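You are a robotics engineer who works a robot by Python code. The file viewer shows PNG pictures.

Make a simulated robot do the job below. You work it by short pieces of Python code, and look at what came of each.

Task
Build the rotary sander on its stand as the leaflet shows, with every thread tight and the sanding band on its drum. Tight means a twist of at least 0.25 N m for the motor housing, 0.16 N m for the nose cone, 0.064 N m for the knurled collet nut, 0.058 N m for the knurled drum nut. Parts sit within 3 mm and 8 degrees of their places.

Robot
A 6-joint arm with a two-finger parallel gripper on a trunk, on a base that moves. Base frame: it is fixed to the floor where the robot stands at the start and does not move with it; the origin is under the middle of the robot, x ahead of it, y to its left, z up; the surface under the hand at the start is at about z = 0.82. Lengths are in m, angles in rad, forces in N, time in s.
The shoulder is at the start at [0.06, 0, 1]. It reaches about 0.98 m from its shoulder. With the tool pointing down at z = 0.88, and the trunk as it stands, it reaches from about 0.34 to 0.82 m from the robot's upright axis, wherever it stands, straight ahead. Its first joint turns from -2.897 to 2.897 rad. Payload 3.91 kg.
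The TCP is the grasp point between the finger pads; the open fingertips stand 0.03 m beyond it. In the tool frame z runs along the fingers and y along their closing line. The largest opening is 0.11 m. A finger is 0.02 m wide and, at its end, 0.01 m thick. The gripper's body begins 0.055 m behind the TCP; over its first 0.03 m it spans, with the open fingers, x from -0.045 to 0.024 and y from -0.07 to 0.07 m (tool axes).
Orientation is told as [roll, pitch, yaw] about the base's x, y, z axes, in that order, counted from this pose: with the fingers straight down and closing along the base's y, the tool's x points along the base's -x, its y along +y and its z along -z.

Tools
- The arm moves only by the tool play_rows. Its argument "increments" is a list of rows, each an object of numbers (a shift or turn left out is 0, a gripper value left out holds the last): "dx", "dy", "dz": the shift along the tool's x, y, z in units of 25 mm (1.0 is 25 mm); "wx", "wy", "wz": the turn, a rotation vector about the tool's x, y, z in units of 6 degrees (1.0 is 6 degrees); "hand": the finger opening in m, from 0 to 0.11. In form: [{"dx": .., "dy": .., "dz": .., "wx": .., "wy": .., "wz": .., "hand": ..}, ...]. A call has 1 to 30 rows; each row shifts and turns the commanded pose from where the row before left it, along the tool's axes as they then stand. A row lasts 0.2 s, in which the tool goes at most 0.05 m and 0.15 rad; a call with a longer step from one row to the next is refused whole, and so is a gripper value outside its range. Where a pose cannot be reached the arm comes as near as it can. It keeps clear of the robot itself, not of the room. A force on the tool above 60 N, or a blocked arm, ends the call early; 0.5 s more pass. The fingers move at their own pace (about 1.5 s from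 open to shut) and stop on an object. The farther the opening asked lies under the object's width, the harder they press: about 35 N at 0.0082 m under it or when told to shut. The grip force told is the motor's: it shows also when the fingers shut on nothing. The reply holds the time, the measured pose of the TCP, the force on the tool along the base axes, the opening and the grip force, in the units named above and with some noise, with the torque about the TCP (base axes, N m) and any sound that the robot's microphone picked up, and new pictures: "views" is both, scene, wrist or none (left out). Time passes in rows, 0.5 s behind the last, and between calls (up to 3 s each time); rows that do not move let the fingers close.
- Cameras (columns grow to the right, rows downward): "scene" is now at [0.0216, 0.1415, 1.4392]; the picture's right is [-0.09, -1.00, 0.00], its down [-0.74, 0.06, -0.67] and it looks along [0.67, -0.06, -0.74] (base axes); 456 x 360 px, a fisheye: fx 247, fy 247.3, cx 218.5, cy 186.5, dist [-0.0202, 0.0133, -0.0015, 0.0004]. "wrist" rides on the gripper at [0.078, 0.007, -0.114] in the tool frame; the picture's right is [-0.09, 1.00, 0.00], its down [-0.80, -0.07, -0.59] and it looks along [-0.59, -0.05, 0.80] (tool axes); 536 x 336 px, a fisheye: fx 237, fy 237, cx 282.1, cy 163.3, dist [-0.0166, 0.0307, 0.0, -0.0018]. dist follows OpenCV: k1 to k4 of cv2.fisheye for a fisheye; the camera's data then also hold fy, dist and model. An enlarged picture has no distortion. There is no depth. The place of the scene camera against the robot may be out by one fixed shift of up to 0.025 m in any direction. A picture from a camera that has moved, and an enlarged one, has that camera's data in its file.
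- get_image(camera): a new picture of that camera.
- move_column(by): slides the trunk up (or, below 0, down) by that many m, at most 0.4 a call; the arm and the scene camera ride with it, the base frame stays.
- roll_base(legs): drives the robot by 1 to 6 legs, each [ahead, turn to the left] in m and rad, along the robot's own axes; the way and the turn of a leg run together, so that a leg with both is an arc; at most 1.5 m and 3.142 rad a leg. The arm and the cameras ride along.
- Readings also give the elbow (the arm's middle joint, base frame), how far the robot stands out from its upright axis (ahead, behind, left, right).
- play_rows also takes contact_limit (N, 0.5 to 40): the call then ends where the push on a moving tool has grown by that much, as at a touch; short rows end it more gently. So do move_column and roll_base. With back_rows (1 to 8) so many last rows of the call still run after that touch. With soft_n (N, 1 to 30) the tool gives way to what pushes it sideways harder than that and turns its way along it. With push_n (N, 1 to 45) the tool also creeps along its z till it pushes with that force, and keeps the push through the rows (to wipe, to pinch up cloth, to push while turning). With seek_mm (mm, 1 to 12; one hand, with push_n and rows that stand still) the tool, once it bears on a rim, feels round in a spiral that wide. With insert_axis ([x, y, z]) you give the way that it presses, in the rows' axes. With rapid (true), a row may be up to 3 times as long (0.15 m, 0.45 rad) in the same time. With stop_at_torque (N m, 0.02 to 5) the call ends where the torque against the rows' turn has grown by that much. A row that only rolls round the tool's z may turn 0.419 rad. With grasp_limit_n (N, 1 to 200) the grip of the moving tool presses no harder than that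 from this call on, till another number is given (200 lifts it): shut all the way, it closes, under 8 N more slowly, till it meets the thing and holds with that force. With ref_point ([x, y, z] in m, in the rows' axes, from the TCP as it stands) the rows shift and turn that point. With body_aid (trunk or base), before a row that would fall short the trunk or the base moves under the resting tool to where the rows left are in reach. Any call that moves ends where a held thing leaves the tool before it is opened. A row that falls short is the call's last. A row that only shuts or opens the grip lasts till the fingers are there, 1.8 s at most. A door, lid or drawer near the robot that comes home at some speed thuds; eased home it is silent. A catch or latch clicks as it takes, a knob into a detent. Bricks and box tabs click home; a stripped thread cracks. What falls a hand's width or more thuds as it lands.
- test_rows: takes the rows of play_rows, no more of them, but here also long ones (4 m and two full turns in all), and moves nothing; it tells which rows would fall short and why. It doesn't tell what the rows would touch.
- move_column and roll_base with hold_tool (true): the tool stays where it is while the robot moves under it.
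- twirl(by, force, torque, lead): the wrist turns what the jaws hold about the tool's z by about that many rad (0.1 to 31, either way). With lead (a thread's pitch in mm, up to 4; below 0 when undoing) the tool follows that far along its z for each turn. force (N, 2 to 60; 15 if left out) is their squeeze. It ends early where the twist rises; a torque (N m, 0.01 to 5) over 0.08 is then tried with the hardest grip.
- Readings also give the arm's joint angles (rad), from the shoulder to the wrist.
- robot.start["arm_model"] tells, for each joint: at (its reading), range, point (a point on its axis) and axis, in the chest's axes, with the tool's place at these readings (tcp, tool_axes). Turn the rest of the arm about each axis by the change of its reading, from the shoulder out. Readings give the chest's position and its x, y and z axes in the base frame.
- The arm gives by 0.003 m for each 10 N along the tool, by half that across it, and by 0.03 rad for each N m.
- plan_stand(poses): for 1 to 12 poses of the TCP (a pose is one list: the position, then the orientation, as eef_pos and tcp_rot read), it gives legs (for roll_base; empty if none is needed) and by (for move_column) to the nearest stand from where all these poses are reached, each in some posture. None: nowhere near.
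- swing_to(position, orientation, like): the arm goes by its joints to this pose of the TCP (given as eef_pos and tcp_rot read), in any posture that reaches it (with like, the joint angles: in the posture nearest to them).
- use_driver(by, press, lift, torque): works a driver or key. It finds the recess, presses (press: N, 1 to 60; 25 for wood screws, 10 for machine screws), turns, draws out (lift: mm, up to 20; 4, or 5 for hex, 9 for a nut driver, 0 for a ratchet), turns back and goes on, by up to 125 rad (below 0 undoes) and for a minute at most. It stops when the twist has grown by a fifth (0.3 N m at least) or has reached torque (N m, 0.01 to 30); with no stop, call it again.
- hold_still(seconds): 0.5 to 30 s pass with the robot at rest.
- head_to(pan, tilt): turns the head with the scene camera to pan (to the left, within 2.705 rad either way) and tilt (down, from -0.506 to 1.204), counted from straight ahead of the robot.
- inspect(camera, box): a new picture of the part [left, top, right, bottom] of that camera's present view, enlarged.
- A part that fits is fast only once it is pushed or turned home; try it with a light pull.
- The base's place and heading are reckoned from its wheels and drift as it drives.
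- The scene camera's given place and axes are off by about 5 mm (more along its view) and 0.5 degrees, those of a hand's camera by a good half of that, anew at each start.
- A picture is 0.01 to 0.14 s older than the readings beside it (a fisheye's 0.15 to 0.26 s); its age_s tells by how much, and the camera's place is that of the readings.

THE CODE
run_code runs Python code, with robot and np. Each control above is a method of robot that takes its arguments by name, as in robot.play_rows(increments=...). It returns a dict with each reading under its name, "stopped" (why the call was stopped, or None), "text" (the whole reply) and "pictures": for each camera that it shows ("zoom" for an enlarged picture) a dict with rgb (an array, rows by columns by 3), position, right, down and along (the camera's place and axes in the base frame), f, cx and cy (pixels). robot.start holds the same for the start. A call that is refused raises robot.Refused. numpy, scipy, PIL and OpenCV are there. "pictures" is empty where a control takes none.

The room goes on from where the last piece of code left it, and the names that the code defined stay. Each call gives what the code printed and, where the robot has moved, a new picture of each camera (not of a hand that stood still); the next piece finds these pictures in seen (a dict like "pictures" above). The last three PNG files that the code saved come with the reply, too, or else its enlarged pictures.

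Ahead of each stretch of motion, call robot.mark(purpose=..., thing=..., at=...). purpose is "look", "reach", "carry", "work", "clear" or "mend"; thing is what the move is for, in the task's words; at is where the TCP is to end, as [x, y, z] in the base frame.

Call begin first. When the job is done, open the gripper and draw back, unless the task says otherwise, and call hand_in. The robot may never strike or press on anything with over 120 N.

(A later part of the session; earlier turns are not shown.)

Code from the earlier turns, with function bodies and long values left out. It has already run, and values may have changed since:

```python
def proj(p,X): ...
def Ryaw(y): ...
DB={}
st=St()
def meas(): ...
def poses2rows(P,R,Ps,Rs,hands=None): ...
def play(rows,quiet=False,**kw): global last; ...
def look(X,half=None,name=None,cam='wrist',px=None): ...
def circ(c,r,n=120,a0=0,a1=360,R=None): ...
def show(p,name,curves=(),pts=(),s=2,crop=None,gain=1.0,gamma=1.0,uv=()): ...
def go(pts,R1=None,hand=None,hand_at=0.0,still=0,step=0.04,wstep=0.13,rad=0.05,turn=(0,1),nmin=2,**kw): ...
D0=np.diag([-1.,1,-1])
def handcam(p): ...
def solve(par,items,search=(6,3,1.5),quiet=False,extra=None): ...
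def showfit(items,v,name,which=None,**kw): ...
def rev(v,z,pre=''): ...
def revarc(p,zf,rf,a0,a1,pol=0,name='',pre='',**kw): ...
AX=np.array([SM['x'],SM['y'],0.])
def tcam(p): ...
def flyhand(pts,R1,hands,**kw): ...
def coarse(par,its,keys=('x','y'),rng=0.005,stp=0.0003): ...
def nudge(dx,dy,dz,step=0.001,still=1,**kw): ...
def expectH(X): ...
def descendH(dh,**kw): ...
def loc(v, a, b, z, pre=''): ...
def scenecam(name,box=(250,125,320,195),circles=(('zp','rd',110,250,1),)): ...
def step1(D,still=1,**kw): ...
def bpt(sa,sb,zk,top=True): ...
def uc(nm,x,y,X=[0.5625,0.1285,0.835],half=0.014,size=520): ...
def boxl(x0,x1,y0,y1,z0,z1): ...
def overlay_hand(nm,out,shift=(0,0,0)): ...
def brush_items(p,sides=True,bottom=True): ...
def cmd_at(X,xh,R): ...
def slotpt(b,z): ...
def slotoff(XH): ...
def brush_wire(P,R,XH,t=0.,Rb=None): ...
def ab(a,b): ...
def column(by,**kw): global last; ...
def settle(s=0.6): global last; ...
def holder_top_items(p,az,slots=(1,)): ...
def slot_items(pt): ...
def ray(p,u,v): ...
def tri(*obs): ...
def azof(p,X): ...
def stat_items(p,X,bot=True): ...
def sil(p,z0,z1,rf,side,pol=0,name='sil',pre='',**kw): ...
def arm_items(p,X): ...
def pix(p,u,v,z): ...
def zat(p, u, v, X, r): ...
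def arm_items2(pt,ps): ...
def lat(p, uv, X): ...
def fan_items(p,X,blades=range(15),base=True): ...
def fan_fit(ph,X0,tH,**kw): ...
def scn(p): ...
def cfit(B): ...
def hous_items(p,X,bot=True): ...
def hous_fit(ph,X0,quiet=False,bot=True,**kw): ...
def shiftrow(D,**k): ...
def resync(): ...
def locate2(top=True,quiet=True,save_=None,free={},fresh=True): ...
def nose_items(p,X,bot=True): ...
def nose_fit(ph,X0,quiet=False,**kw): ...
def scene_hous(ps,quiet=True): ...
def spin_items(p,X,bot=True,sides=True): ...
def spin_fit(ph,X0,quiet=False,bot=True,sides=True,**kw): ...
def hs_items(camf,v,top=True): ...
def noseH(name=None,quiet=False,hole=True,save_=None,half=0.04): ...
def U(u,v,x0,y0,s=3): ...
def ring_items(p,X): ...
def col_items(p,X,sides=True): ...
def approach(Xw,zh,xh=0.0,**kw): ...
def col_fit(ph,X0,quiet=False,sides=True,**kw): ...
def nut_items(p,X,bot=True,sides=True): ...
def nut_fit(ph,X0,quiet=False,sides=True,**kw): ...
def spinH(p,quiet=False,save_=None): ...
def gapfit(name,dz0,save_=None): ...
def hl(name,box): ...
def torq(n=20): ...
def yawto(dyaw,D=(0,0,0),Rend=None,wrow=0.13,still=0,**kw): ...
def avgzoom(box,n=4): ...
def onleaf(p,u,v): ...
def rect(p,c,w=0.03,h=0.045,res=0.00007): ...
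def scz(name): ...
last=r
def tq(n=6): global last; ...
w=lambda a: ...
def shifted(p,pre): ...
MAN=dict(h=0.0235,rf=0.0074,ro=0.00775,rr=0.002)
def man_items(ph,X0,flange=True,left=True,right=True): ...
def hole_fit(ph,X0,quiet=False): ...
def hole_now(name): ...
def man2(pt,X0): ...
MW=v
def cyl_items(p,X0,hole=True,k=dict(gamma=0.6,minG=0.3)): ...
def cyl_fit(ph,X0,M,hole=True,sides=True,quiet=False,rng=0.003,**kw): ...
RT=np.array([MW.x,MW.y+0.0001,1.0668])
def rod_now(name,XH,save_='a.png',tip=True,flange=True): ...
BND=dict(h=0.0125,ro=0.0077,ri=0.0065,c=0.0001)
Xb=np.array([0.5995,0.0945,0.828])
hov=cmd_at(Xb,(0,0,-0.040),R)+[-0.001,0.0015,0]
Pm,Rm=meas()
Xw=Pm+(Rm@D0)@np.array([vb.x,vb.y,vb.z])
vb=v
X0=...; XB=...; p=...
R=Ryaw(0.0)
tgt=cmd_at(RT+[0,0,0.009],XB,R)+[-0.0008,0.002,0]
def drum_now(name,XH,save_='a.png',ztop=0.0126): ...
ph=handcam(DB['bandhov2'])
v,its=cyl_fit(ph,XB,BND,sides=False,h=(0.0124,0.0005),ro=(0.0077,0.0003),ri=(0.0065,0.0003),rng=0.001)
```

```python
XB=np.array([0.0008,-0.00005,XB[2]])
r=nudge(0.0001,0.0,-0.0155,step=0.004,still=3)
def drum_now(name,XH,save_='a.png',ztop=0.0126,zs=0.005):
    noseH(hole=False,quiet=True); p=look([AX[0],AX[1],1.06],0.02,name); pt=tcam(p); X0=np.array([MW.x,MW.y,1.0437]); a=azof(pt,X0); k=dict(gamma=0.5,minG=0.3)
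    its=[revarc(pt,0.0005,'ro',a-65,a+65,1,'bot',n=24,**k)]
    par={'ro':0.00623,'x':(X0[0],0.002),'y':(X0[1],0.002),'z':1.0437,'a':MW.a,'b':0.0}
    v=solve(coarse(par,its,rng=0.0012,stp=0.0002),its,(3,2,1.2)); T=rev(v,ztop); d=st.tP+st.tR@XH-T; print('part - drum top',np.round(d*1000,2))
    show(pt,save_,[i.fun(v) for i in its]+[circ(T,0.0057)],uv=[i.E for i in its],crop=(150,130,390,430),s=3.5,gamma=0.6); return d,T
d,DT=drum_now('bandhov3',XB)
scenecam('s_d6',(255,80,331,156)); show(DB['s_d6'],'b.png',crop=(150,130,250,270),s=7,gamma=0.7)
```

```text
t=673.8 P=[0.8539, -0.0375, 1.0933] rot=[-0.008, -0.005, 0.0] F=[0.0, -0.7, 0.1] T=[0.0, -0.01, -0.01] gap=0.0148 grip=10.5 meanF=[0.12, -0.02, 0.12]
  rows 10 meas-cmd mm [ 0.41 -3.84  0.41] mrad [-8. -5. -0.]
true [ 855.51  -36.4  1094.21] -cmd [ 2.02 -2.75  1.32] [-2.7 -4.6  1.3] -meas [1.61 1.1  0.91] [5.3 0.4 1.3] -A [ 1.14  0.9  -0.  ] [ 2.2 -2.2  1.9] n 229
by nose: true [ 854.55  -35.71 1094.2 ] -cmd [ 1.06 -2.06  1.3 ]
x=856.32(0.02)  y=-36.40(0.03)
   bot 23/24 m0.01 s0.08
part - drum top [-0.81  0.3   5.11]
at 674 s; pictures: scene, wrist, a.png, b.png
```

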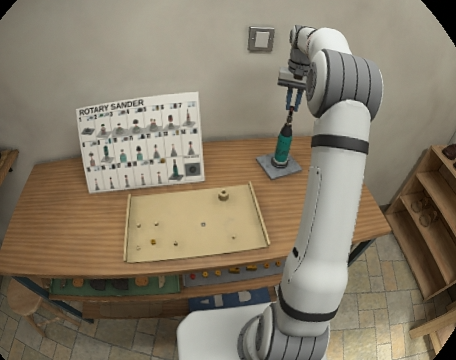

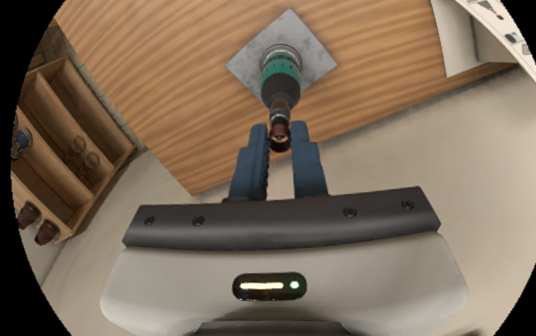

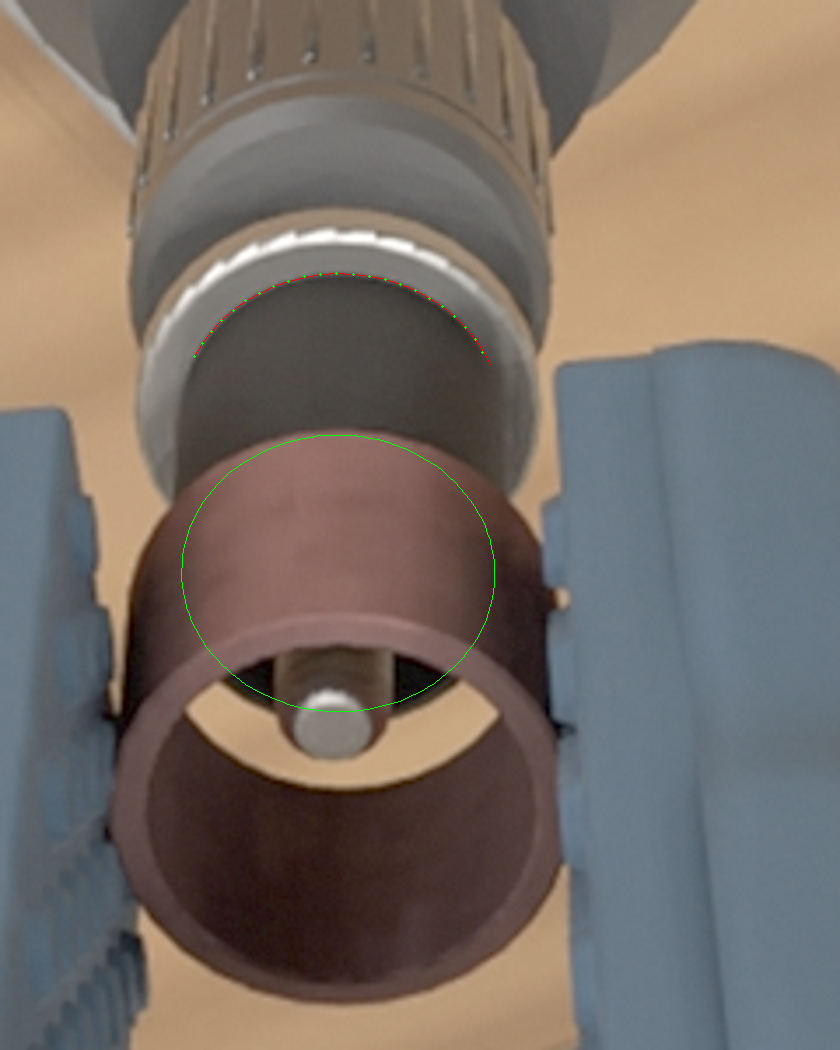

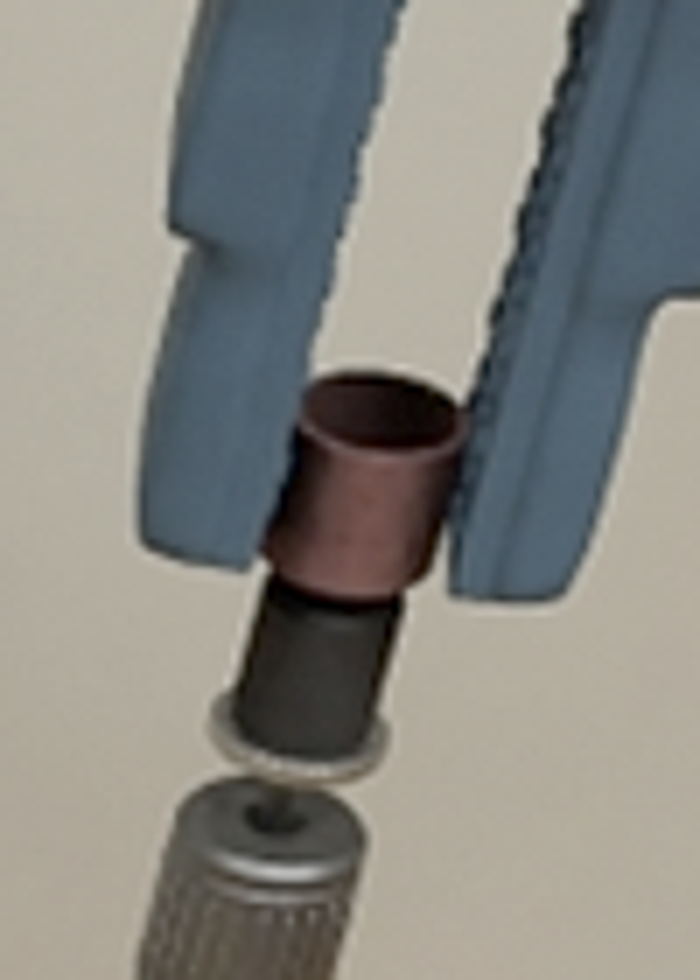

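```python
z0=meas()[0][2]
P1=st.P+[0.0006,-0.0002,0]
r=go([P1+[0,0,-0.0015],P1+[0,0,-0.022]],step=0.0014,rad=0.0005,still=1,contact_limit=3.5)
print('sank',(z0-meas()[0][2])*1000)
scenecam('s_d7',(255,80,331,156)); show(DB['s_d7'],'b.png',crop=(150,130,250,270),s=7,gamma=0.7)
p=look([AX[0],AX[1],1.05],0.02,'bandin'); show(p,'a.png',gamma=0.6)
```

```text
t=677.6 P=[0.8548, -0.037, 1.0763] rot=[-0.008, -0.005, 0.0] F=[0.8, 0.5, 0.6] T=[0.02, -0.02, 0.0] gap=0.0148 grip=9.8 STOP:stopped in row 16: the force on the tool changed by as much as was asked; the commanded pose now lies on the row's line, as far along as the tool got
  rows 20 meas-cmd mm [ 0.71 -3.14  0.  ] mrad [-8. -5. -0.]
sank 16.999999999999904
at 678 s; pictures: scene, wrist, b.png, a.png
```

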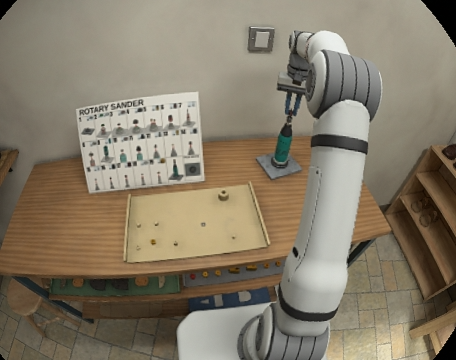

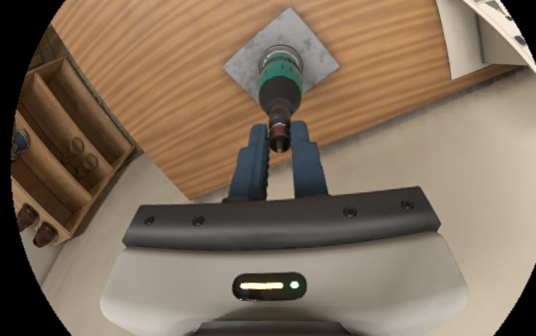

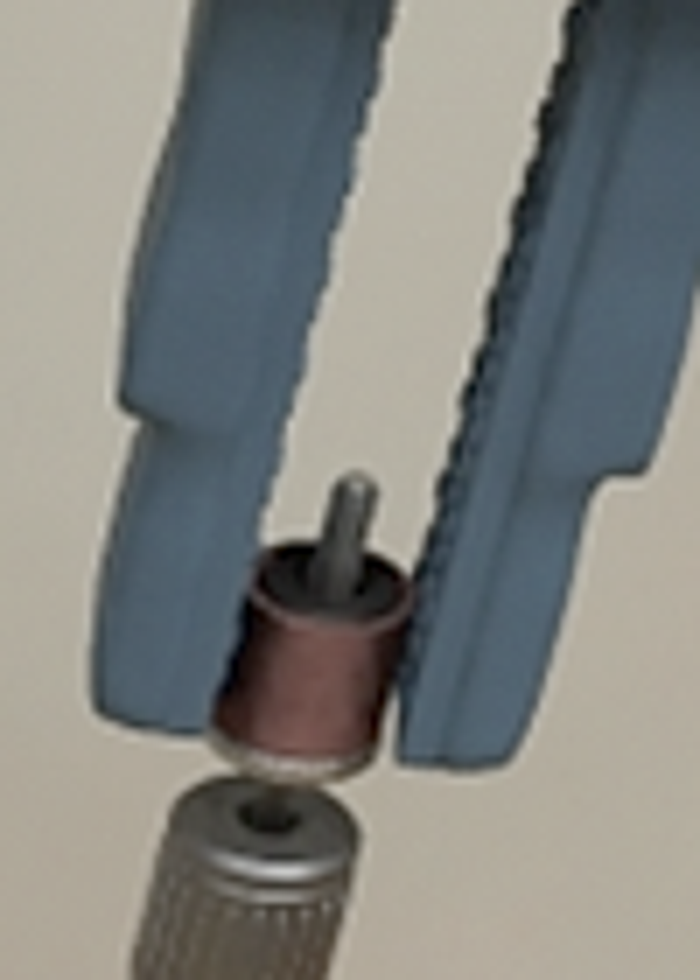

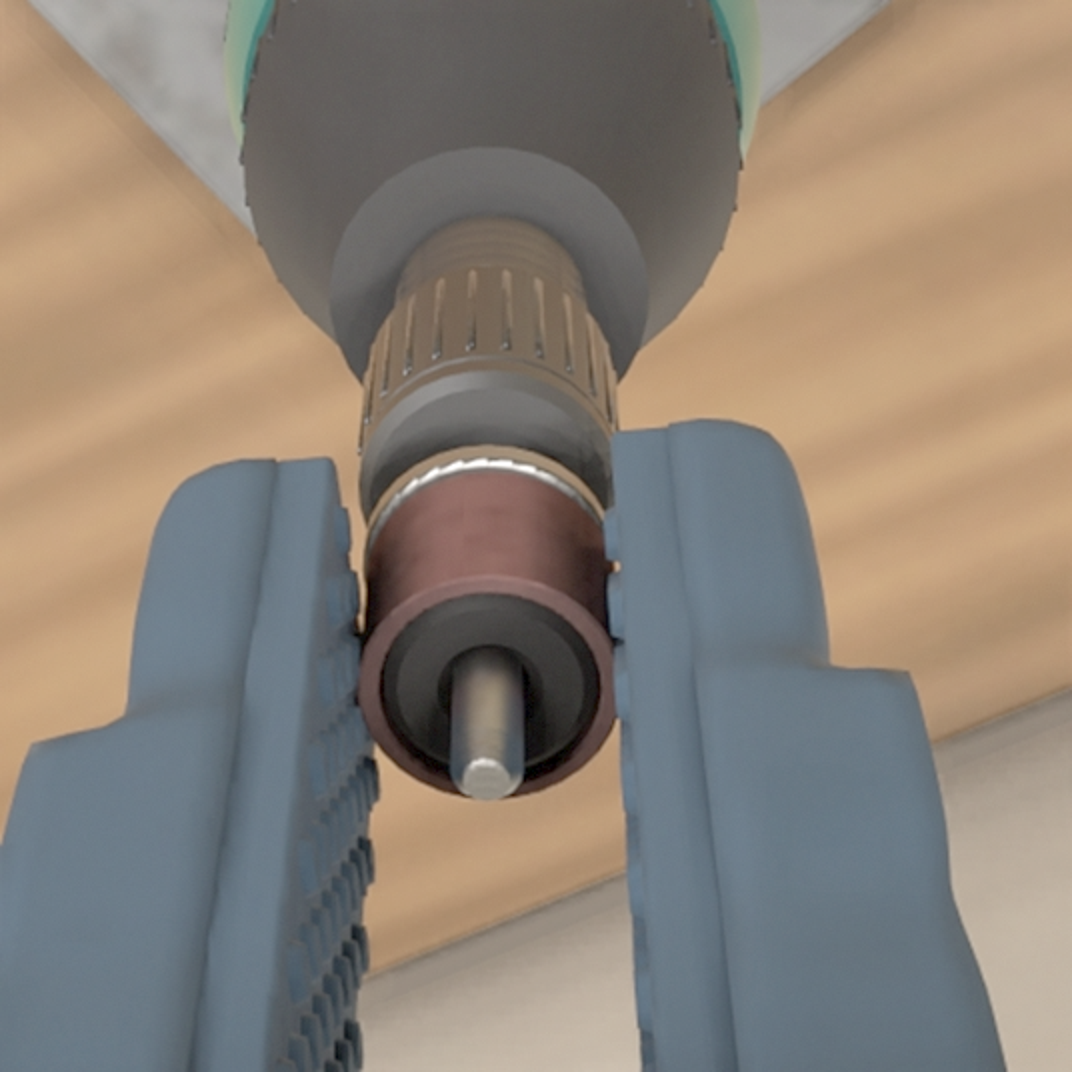

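```python
robot.mark(purpose="clear",thing="sanding band",at=[0.855,-0.037,1.12])
r=play([{'hand':0.03},shiftrow([0,0,0.004])],quiet=True); st.P=st.P+[0,0,0.004]
WSH=dict(h=0.0018,ro=0.0065,ri=0.0026,c=0.0001)
Xs=np.array([0.5353,0.1647,0.828]); R=Ryaw(0.0)
hov=cmd_at(Xs,(0,0,-0.039),R)+[-0.0015,0.0028,0]; print(hov)
robot.mark(purpose="reach",thing="washer",at=[float(Xs[0]),float(Xs[1]),0.858])
r=flyhand([st.P+[0,0,0.045],st.P+[-0.10,0.05,0.045],hov+[0.015,-0.01,0.11],hov+[0,0,0.045],hov],R,[(0.25,0.022)],still=4,rad=0.03,step=0.045)
p=look(Xs,0.02,'washhov'); ph=handcam(p); X0=expectH(Xs); print(X0*1000)
v,its=cyl_fit(ph,X0,WSH,sides=False,h=(0.0018,0.0005),ro=(0.0065,0.0003),ri=(0.0026,0.0003)); showfit(its,v,'a.png',gamma=0.8,crop=(130,180,410,420),s=3.5); vw=v
```

```text
[0.5328 0.1682 0.8668]
t=682.9 P=[0.5341, 0.1662, 0.8685] rot=[-0.006, -0.005, 0.0] F=[0.0, -0.2, 0.2] T=[-0.02, 0.04, 0.02] gap=0.0223 grip=0.0 meanF=[0.22, 0.12, -0.05]
  rows 20 meas-cmd [ 1.3 -2.   1.7]
[  0.9975  -1.2569 -40.5138]
h=1.20(0.13)  ro=6.54(0.04)  ri=2.63(0.03)  x=1.73(0.05)  y=-0.66(0.03)
   bot 16/16 m-0.04 s0.37; far 16/16 m0.01 s0.18; hole 15/24 m-0.02 s0.38
at 683 s; pictures: scene, wrist, a.png
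```

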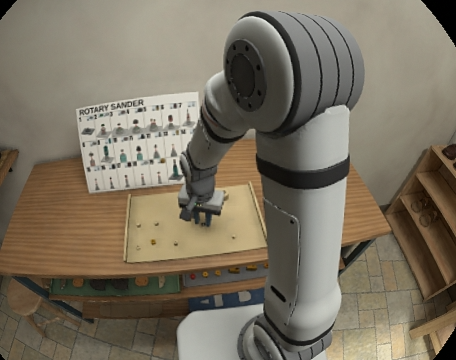

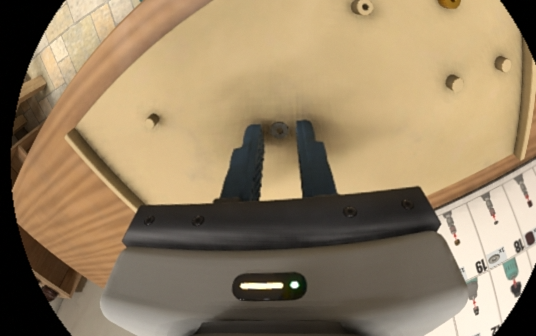

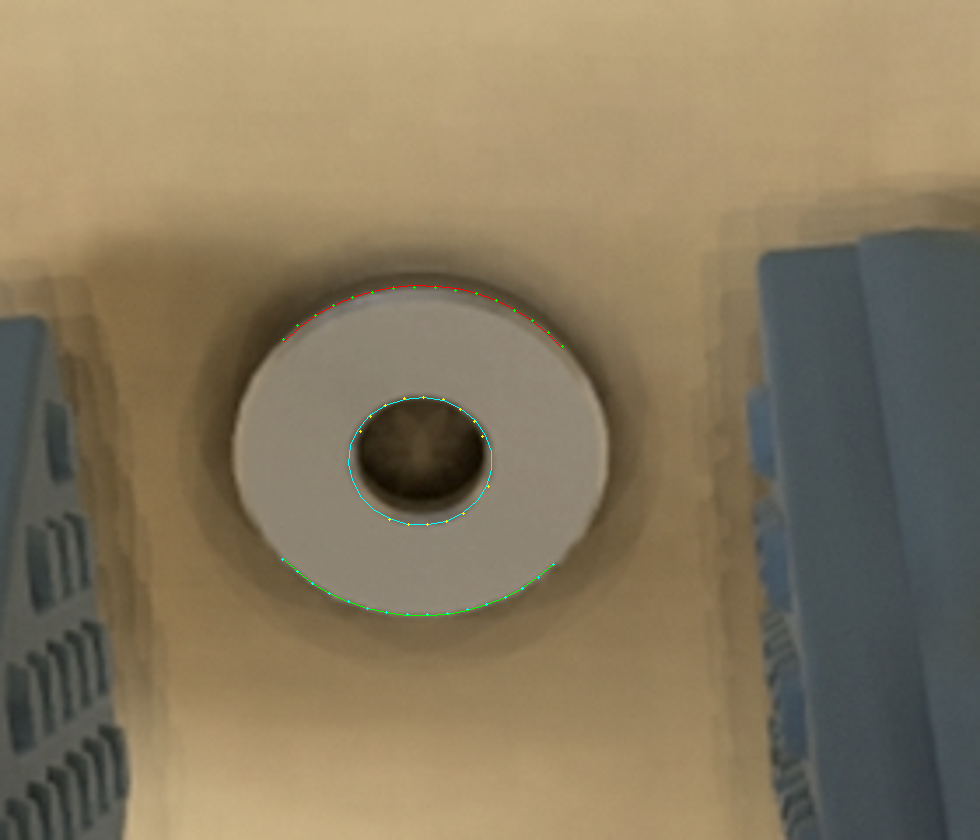

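```python
Pm,Rm=meas(); Xw=Pm+(Rm@D0)@np.array([vw.x-0.0004,vw.y,vw.z]); print(Xw)
P1=st.P+[0.0009,-0.0003,0]
Ps=np.array([P1+[0,0,-z] for z in (0.003,0.0055,0.0072,0.0083,0.0091,0.0099,0.0107,0.0115,0.0123,0.0131,0.0139,0.0147)])
rows=poses2rows(st.P,st.R,Ps,[st.R]*len(Ps),[None]*len(Ps))+[{'dx':0.0}]
r=play(rows,contact_limit=2.0); Pm,Rm=meas(); st.P=np.array([P1[0],P1[1],Pm[2]]) if r['stopped'] else Ps[-1]
p=look(Xs,0.02,'washlow'); ph=handcam(p); X0=expectH(Xw); print(X0*1000)
def wash_fit(ph,X0,quiet=False,**kw):
    a=azof(ph,X0); k=dict(gamma=0.7,minG=0.3)
    its=[revarc(ph,lambda v:v.h-0.0003,'ro',a+125,a+235,0,'far',n=18,**k),revarc(ph,'h','ri',a-70,a+70,1,'hole',n=12,**k)]
    par={'h':0.002,'ro':0.0065,'ri':0.00272,'x':(X0[0],0.003),'y':(X0[1],0.003),'z':X0[2],**kw}
    return solve(coarse(par,its,rng=0.002,stp=0.0002),its,(3,2,1.2),quiet=quiet),its
v,its=wash_fit(ph,X0); showfit(its,v,'a.png',gamma=0.7,crop=(130,150,410,390),s=3.5); vw=v
```

```text
[0.5356 0.1653 0.828 ]
t=684.7 P=[0.5343, 0.1647, 0.859] rot=[-0.006, -0.005, 0.0] F=[0.2, 0.1, -0.1] T=[0.01, 0.0, 0.01] gap=0.0224 grip=0.1 STOP:stopped in row 7: the force on the tool changed by as much as was asked; the commanded pose now lies on the row's line, as far along as the tool got
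[  1.1824   0.7796 -31.0041]
x=0.01(0.02)  y=0.07(0.04)
   far 18/18 m-0.14 s0.24; hole 9/12 m-0.37 s0.31
at 685 s; pictures: scene, wrist, a.png
```

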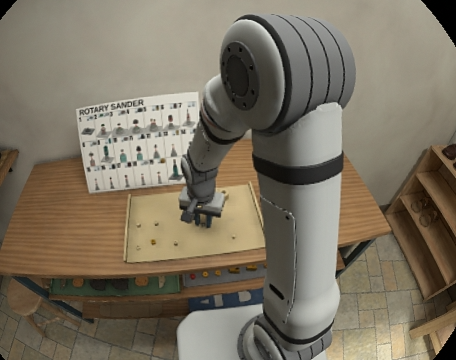

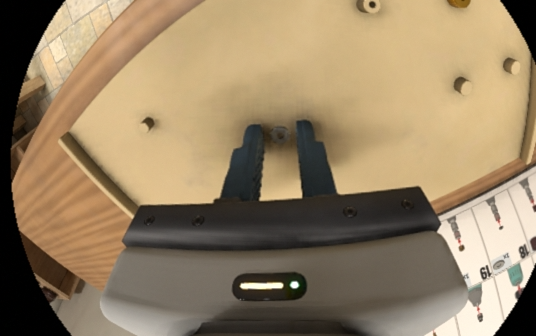

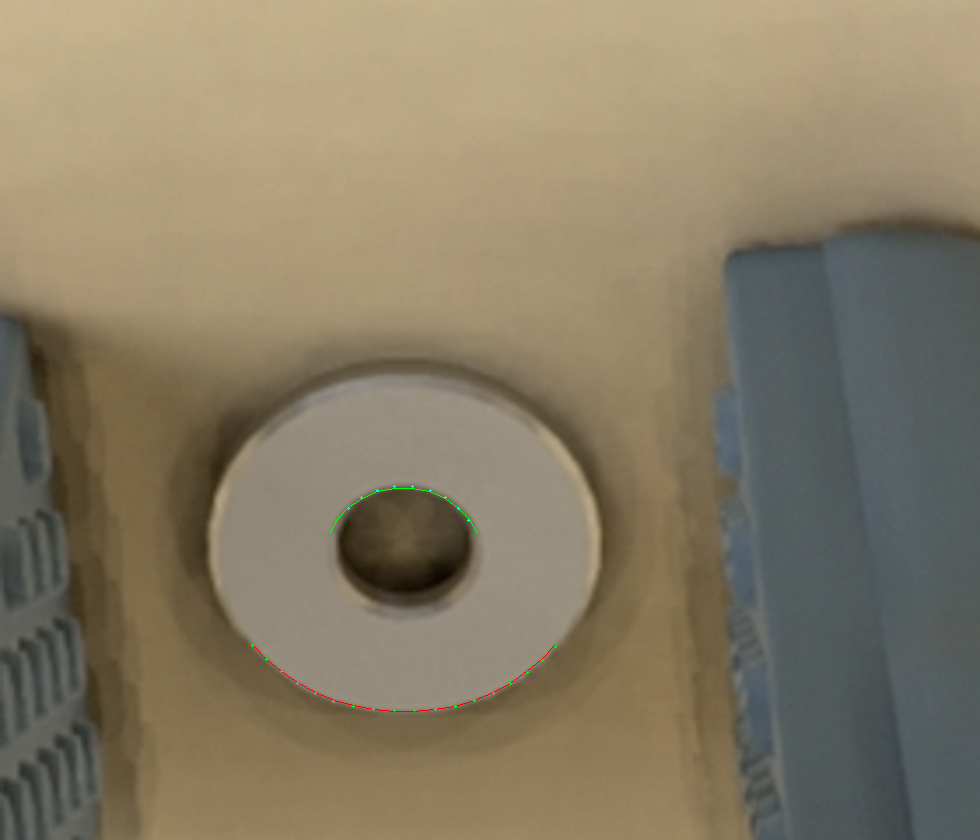

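```python
r=play([shiftrow([0,0,-0.0008]),{'dx':0.0},{'hand':0.0},{'dx':0.0},{'dx':0.0},{'dx':0.0}],grasp_limit_n=9); st.P=st.P+[0,0,-0.0008]
p=look(Xs,0.02,'washhold'); ph=handcam(p); X0=np.array([vw.x,0,-0.0302])
v,its=wash_fit(ph,X0); showfit(its,v,'a.png',gamma=0.6,crop=(130,150,410,390),s=3.5); XW=np.array([v.x,v.y,v.z])
```

```text
t=686.9 P=[0.5342, 0.1649, 0.858] rot=[0.0, 0.0, 0.003] F=[-0.2, 0.3, 3.3] T=[0.0, 0.04, 0.0] gap=0.0122 grip=5.7 meanF=[-0.55, 0.45, 3.61]
x=-0.82(0.02)  y=-0.67(0.05)
   far 17/18 m0.01 s0.43; hole 2/12 m-0.38 s0.62
at 687 s; pictures: scene, wrist, a.png
```

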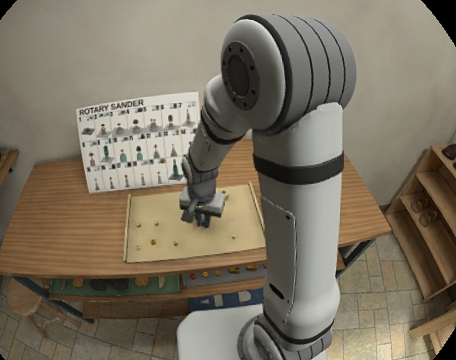

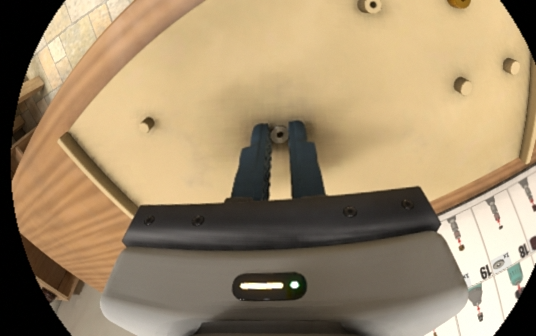

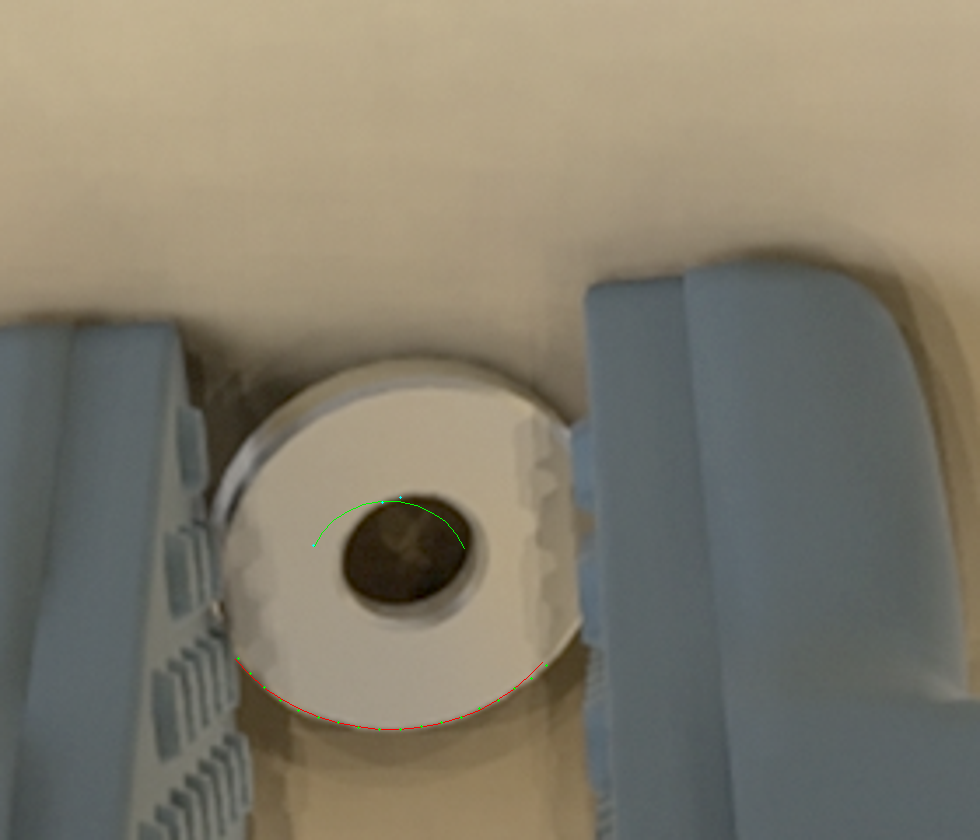

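```python
def wash_tilt(ph,X0,a0=0.0,b0=0.0,quiet=False):
    a=azof(ph,X0); k=dict(gamma=0.7,minG=0.3)
    its=[revarc(ph,lambda v:v.h-0.0003,'ro',a+125,a+235,0,'far',n=18,**k),revarc(ph,'h','ri',a-70,a+70,1,'hole',n=12,**k),revarc(ph,'h','rt',a-60,a+60,0,'top',n=18,**k),revarc(ph,0.0003,'ro',a-50,a+50,0,'bot',n=18,**k),
         revarc(ph,'h','ri',a+120,a+240,0,'hole2',n=12,**k)]
    par={'h':0.002,'ro':0.0065,'rt':0.00615,'ri':0.00265,'x':(X0[0],0.003),'y':(X0[1],0.003),'z':X0[2],'a':(a0,0.3),'b':(b0,0.1)}
    return solve(coarse(par,its,rng=0.0015,stp=0.0002),its,(3,2,1.2),quiet=quiet),its
p=look(Xs,0.02,'washhold2'); ph=handcam(p)
v,its=wash_tilt(ph,np.array([-0.0005,0.0,-0.029]),a0=-0.2); showfit(its,v,'a.png',gamma=0.6,crop=(130,150,410,390),s=3.5)
show(ph,'b.png',gamma=0.6,crop=(130,150,410,390),s=3.5)
r=robot.get_image(camera='scene')['pictures']['scene']; u,vv=proj(r,Xs); p=avgzoom([u-19,vv-19,u+19,vv+19]); show(p,'c.png',s=5,crop=(148,128,308,288),gamma=0.7)
```

```text
x=-1.70(0.02)  y=-0.34(0.04)  a=-202.30(17.29)  b=-78.74(6.56)
   far 13/18 m-0.10 s0.53; hole 1/12 m-0.51 s0.00; top 13/18 m-0.04 s0.35; bot 17/18 m-0.12 s0.42; hole2 11/12 m-0.23 s0.31
at 687 s; pictures: a.png, b.png, c.png
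```

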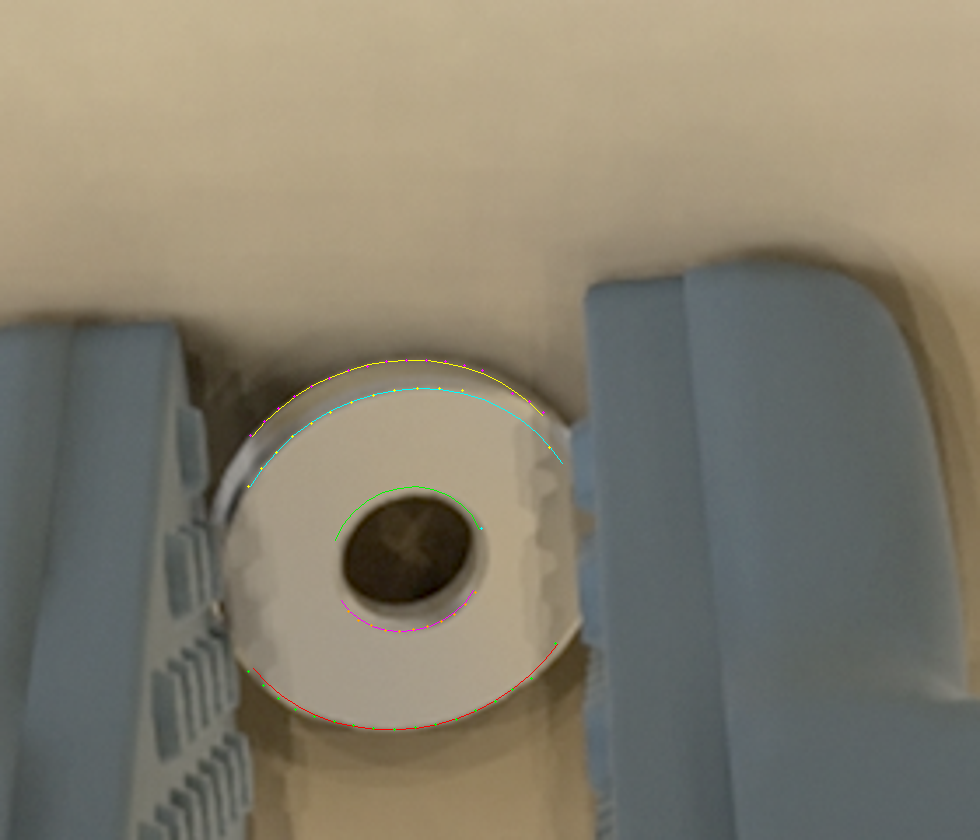

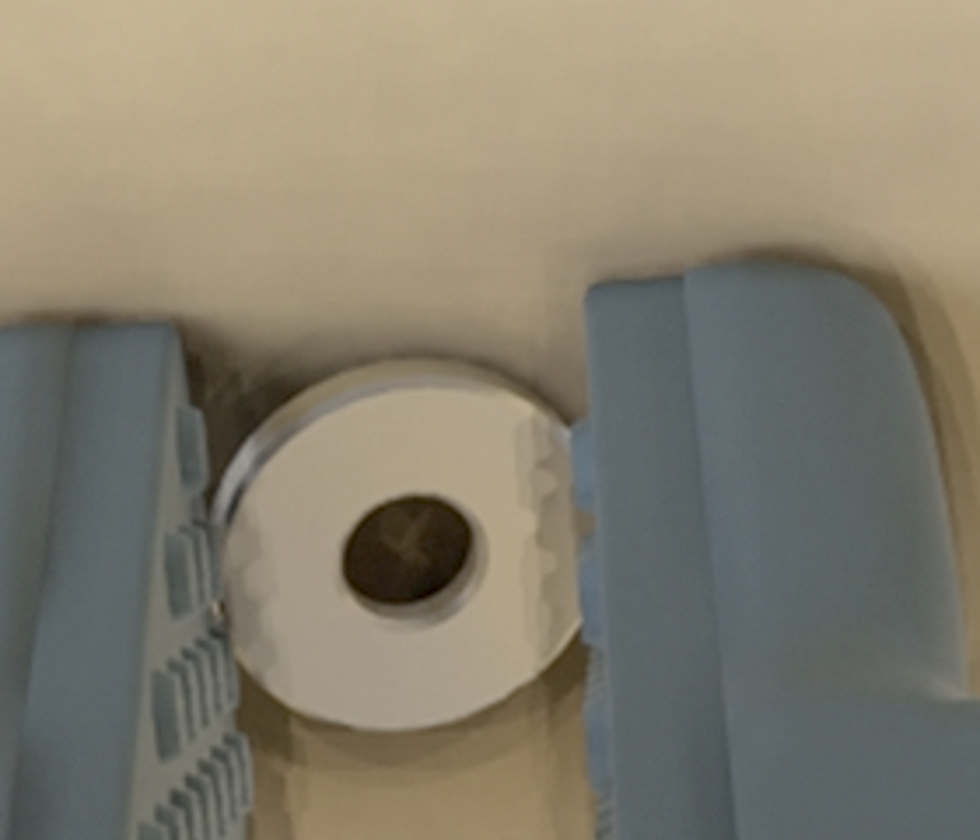

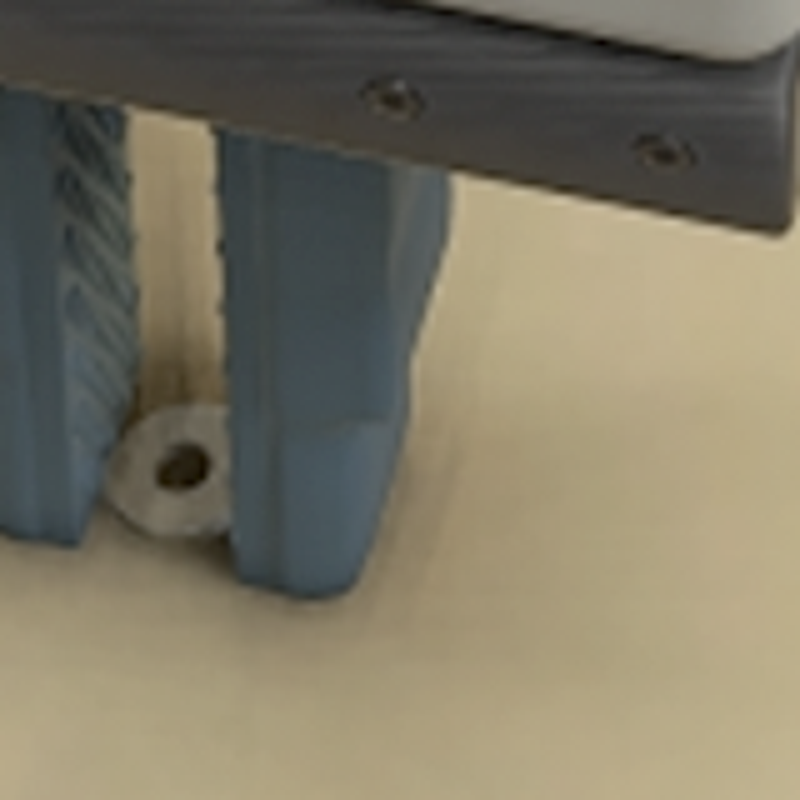

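```python
robot.mark(purpose="mend",thing="washer",at=[0.5343,0.1649,0.8585])
r=play([{'hand':0.019}]+[{'dx':0.0}]*4)
p=look(Xs,0.02,'washlow2'); ph=handcam(p)
v,its=wash_fit(ph,np.array([0.0,0,-0.0302])); showfit(its,v,'a.png',gamma=0.7,crop=(130,150,410,390),s=3.5); vw=v
```

```text
t=688.3 P=[0.5341, 0.165, 0.858] rot=[0.0, 0.0, 0.003] F=[0.2, 1.1, 3.7] T=[0.0, 0.07, -0.01] gap=0.0192 grip=0.0 meanF=[-0.53, 0.55, 3.77]
x=-1.46(0.02)  y=0.06(0.04)
   far 17/18 m-0.02 s0.34; hole 9/12 m-0.09 s0.32
at 688 s; pictures: scene, wrist, a.png
```

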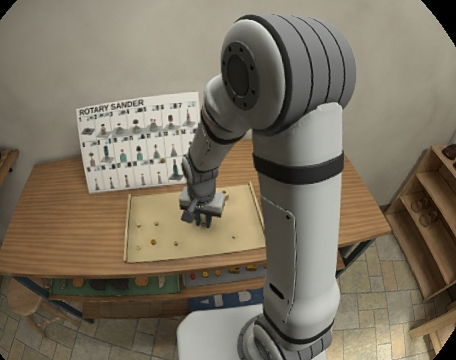

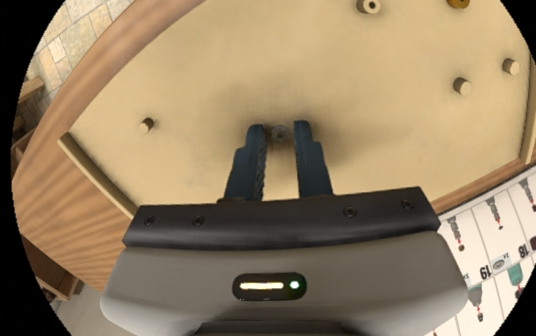

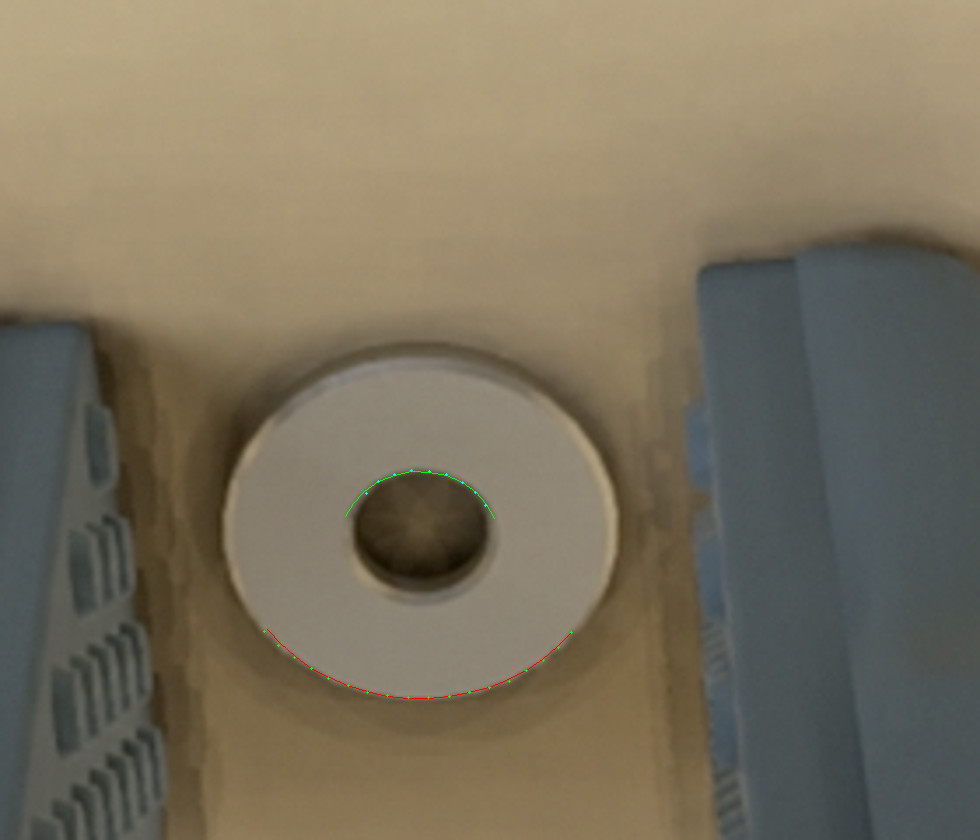

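```python
robot.mark(purpose="reach",thing="washer",at=[0.5341,0.165,0.858])
r=play([shiftrow([0,0,0.0015])]+[{'dx':0.0}]*3); st.P=st.P+[0,0,0.0015]
Fz=last['mean force'][2]
if 0.15<Fz<1.8:
    r=play([{'hand':0.0}]+[{'dx':0.0}]*4,grasp_limit_n=3)
    p=look(Xs,0.02,'washhold3'); ph=handcam(p)
    v,its=wash_tilt(ph,np.array([vw.x,0.0,-0.030])); showfit(its,v,'a.png',gamma=0.6,crop=(130,150,410,390),s=3.5)
```

```text
t=689.2 P=[0.5341, 0.165, 0.858] rot=[0.0, 0.0, 0.003] F=[-0.5, 1.0, 1.2] T=[-0.01, 0.0, 0.01] gap=0.0192 grip=0.1 meanF=[0.01, 0.24, 0.79]
t=691.2 P=[0.5343, 0.1652, 0.858] rot=[0.0, 0.0, 0.003] F=[-0.1, 0.0, 0.0] T=[-0.02, -0.01, 0.01] gap=0.0123 grip=4.1 meanF=[0.07, 0.05, 0.69]
x=-1.63(0.02)  y=-0.05(0.04)  a=54.27(15.32)  b=-4.89(6.98)
   far 15/18 m-0.17 s0.51; hole 10/12 m-0.08 s0.60; top 11/18 m0.23 s0.56; bot 3/18 m0.72 s0.23; hole2 12/12 m0.42 s0.22
at 691 s; pictures: scene, wrist, a.png
```

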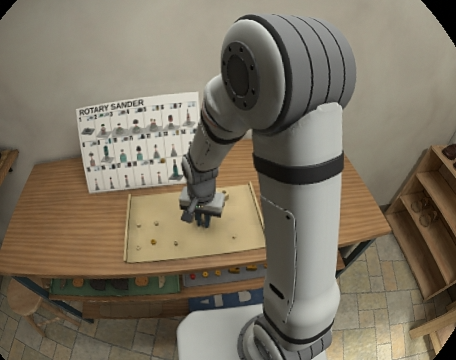

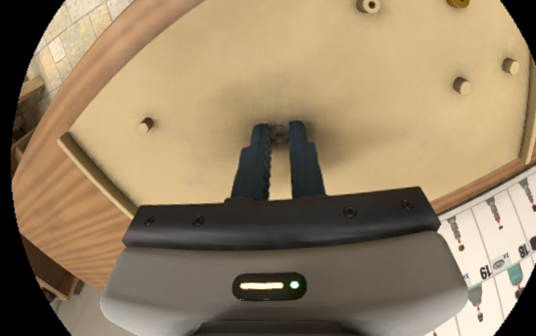

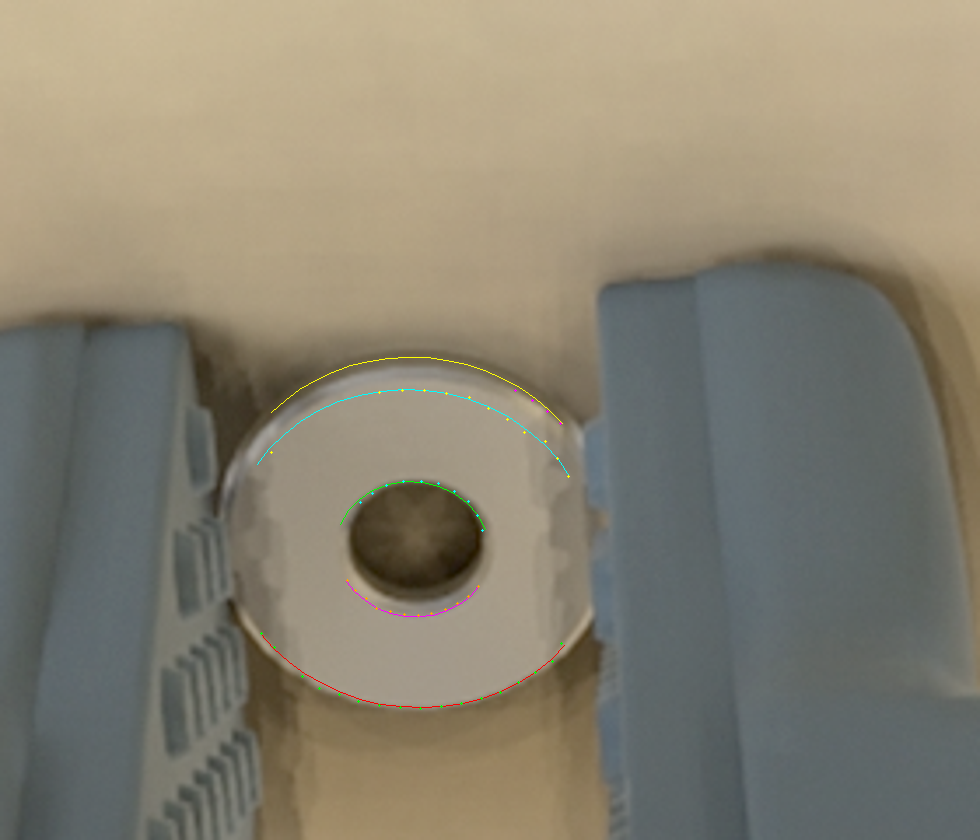

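```python
robot.mark(purpose="carry",thing="washer",at=[float(RT[0]),float(RT[1]),1.088])
Ps=np.array([st.P+[0,0,z] for z in (0.002,0.005,0.010,0.016,0.020)])
r=play(poses2rows(st.P,st.R,Ps,[st.R]*5,[None]*5)+[{'dx':0.0}]*2); st.P=Ps[-1]
def wash_tilt(ph,X0,a0=0.0,b0=0.0,quiet=False):
    a=azof(ph,X0); k=dict(gamma=0.7,minG=0.3)
    its=[revarc(ph,lambda v:v.h-0.0003,'ro',a+125,a+235,0,'far',n=18,**k),revarc(ph,0.0003,'ro',a-55,a+55,0,'bot',n=18,**k),
         revarc(ph,0.0003,'rb',a+110,a+250,0,'hb',n=12,**k),revarc(ph,lambda v:v.h-0.0003,'rb',a-70,a+70,0,'ht',n=12,**k)]
    par={'h':0.0018,'ro':0.0065,'rb':(0.0024,0.0003),'x':(X0[0],0.003),'y':(X0[1],0.003),'z':X0[2],'a':(a0,0.3),'b':(b0,0.1)}
    return solve(coarse(par,its,rng=0.001,stp=0.0002),its,(3,2,1.2),quiet=quiet),its
p=look(meas()[0]+[0,0,-0.03],0.02,'washup'); ph=handcam(p)
v,its=wash_tilt(ph,np.array([-0.0016,0.0,-0.030])); showfit(its,v,'a.png',gamma=0.6,crop=(130,150,410,390),s=3.5)
```

```text
t=692.7 P=[0.5365, 0.1661, 0.878] rot=[0.0, 0.0, 0.003] F=[-0.3, -1.1, 0.8] T=[0.0, -0.01, -0.01] gap=0.0123 grip=4.0 meanF=[-0.13, 0.0, -0.38]
rb=2.62(0.03)  x=-1.41(0.02)  y=-0.09(0.03)  a=-13.46(13.71)  b=29.01(6.81)
   far 18/18 m0.20 s0.37; bot 15/18 m-0.10 s0.42; hb 7/12 m-0.38 s0.47; ht 12/12 m0.14 s0.40
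at 693 s; pictures: scene, wrist, a.png
```

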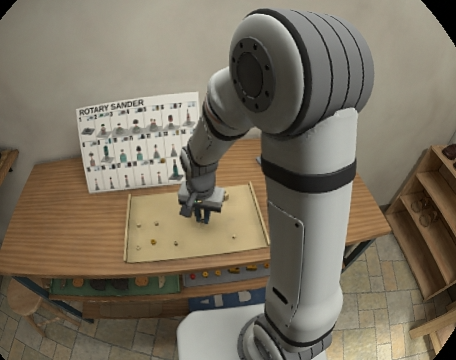

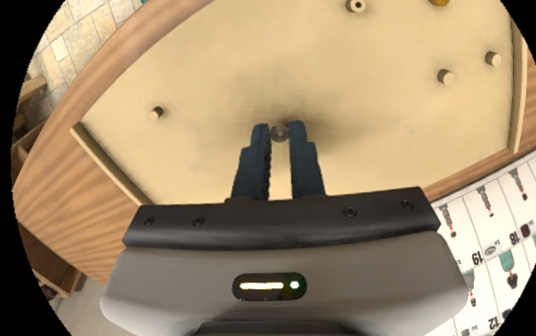

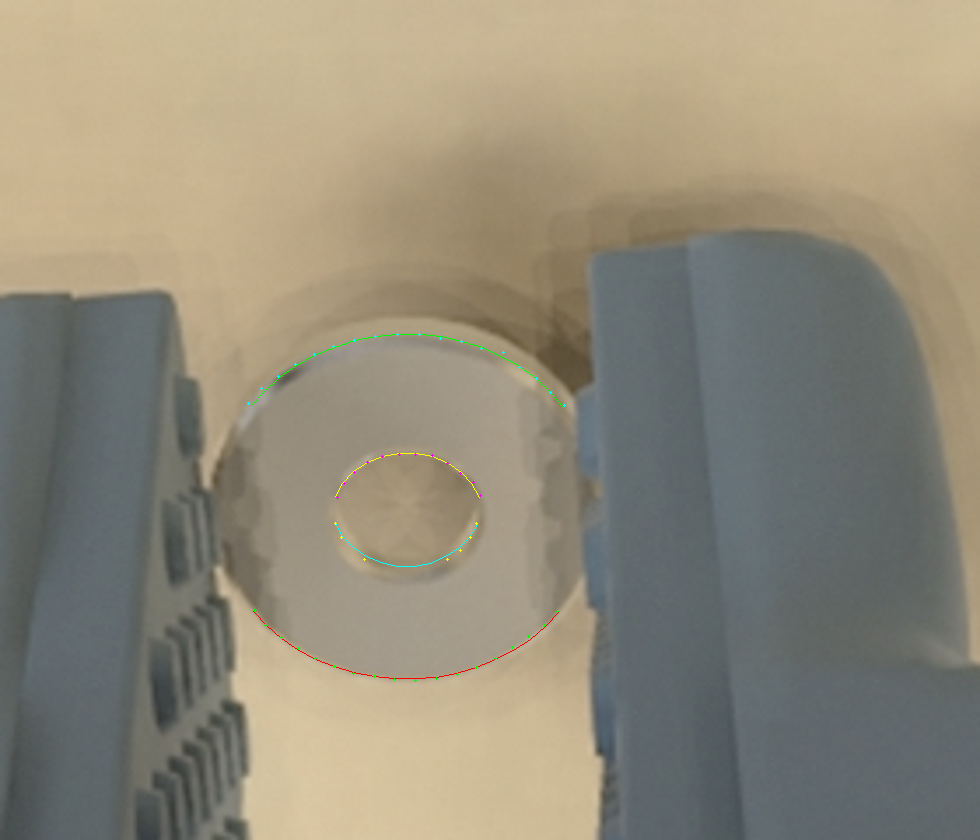

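```python
XW=np.array([-0.0016,-0.00005,-0.030]); R=Ryaw(0.0)
tgt=cmd_at(RT+[0,0,0.010],XW,R)+[-0.0006,0.0018,0]; print(tgt)
r=go([st.P+[0,0,0.11],tgt+[-0.11,0.07,0.016],tgt],still=4,rad=0.05,step=0.036)
def rodtip(name,XH,save_='a.png'):
    noseH(hole=False,quiet=True); p=look([AX[0],AX[1],1.064],0.02,name); pt=tcam(p); X0=np.array([MW.x,MW.y,1.0437]); a=azof(pt,X0); k=dict(gamma=0.7,minG=0.3)
    its=[sil(pt,0.0135,0.018,'rr',s,0,n=8,**k) for s in(-1,1)]+[revarc(pt,-0.0015,0.00783,a-45,a+45,0,'fl',n=14,**k),revarc(pt,0.0125,0.0077,a-50,a+50,0,'band',n=14,w=0.3,**k)]
    par={**MAN,'h':0.0231,'x':(X0[0],0.002),'y':(X0[1],0.002),'z':1.0437,'a':MW.a,'b':0.0}
    v=solve(coarse(par,its,rng=0.0012,stp=0.0002),its,(3,2,1.2)); T=rev(v,v.h); d=st.tP+st.tR@XH-T; print('rod top',np.round(T*1000,2),'part - rod top',np.round(d*1000,2))
    show(pt,save_,[i.fun(v) for i in its]+[circ(T,0.0011),circ(T-[0,0,0.0009],0.002)],uv=[i.E for i in its],crop=(150,130,390,430),s=3.5,gamma=0.6); return d,T
d,T=rodtip('washhov2',XW)
scenecam('s_w1',(255,80,331,156)); show(DB['s_w1'],'b.png',crop=(150,130,250,270),s=7,gamma=0.7)
```

```text
[ 0.8562 -0.0339  1.1066]
t=697.2 P=[0.8574, -0.0353, 1.1066] rot=[0.0, 0.0, 0.003] F=[0.0, -0.9, 0.1] T=[-0.01, 0.03, 0.0] gap=0.0123 grip=4.3 meanF=[-0.07, 0.23, -0.11]
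  rows 22 meas-cmd mm [ 1.16 -1.41  0.  ] mrad [0. 0. 3.]
true [ 857.84  -35.32 1107.62] -cmd [ 1.6  -1.43  1.02] [ 2.6 -2.4  3.7] -meas [ 0.44 -0.02  1.02] [ 2.6 -2.4  0.7] -A [1.02 0.12 0.84] [ 3.2 -1.5  0.8] n 240
by nose: true [ 857.22  -34.8  1107.57] -cmd [ 0.98 -0.91  0.97]
x=857.00(0.03)  y=-36.72(0.04)
   sil 8/8 m-0.85 s0.06; sil 8/8 m-0.39 s0.06; fl 14/14 m-0.01 s0.28; band 14/14 m0.53 s0.55
rod top [ 857.    -36.61 1066.8 ] part - rod top [-1.37  1.76 10.77]
at 697 s; pictures: scene, wrist, a.png, b.png
```

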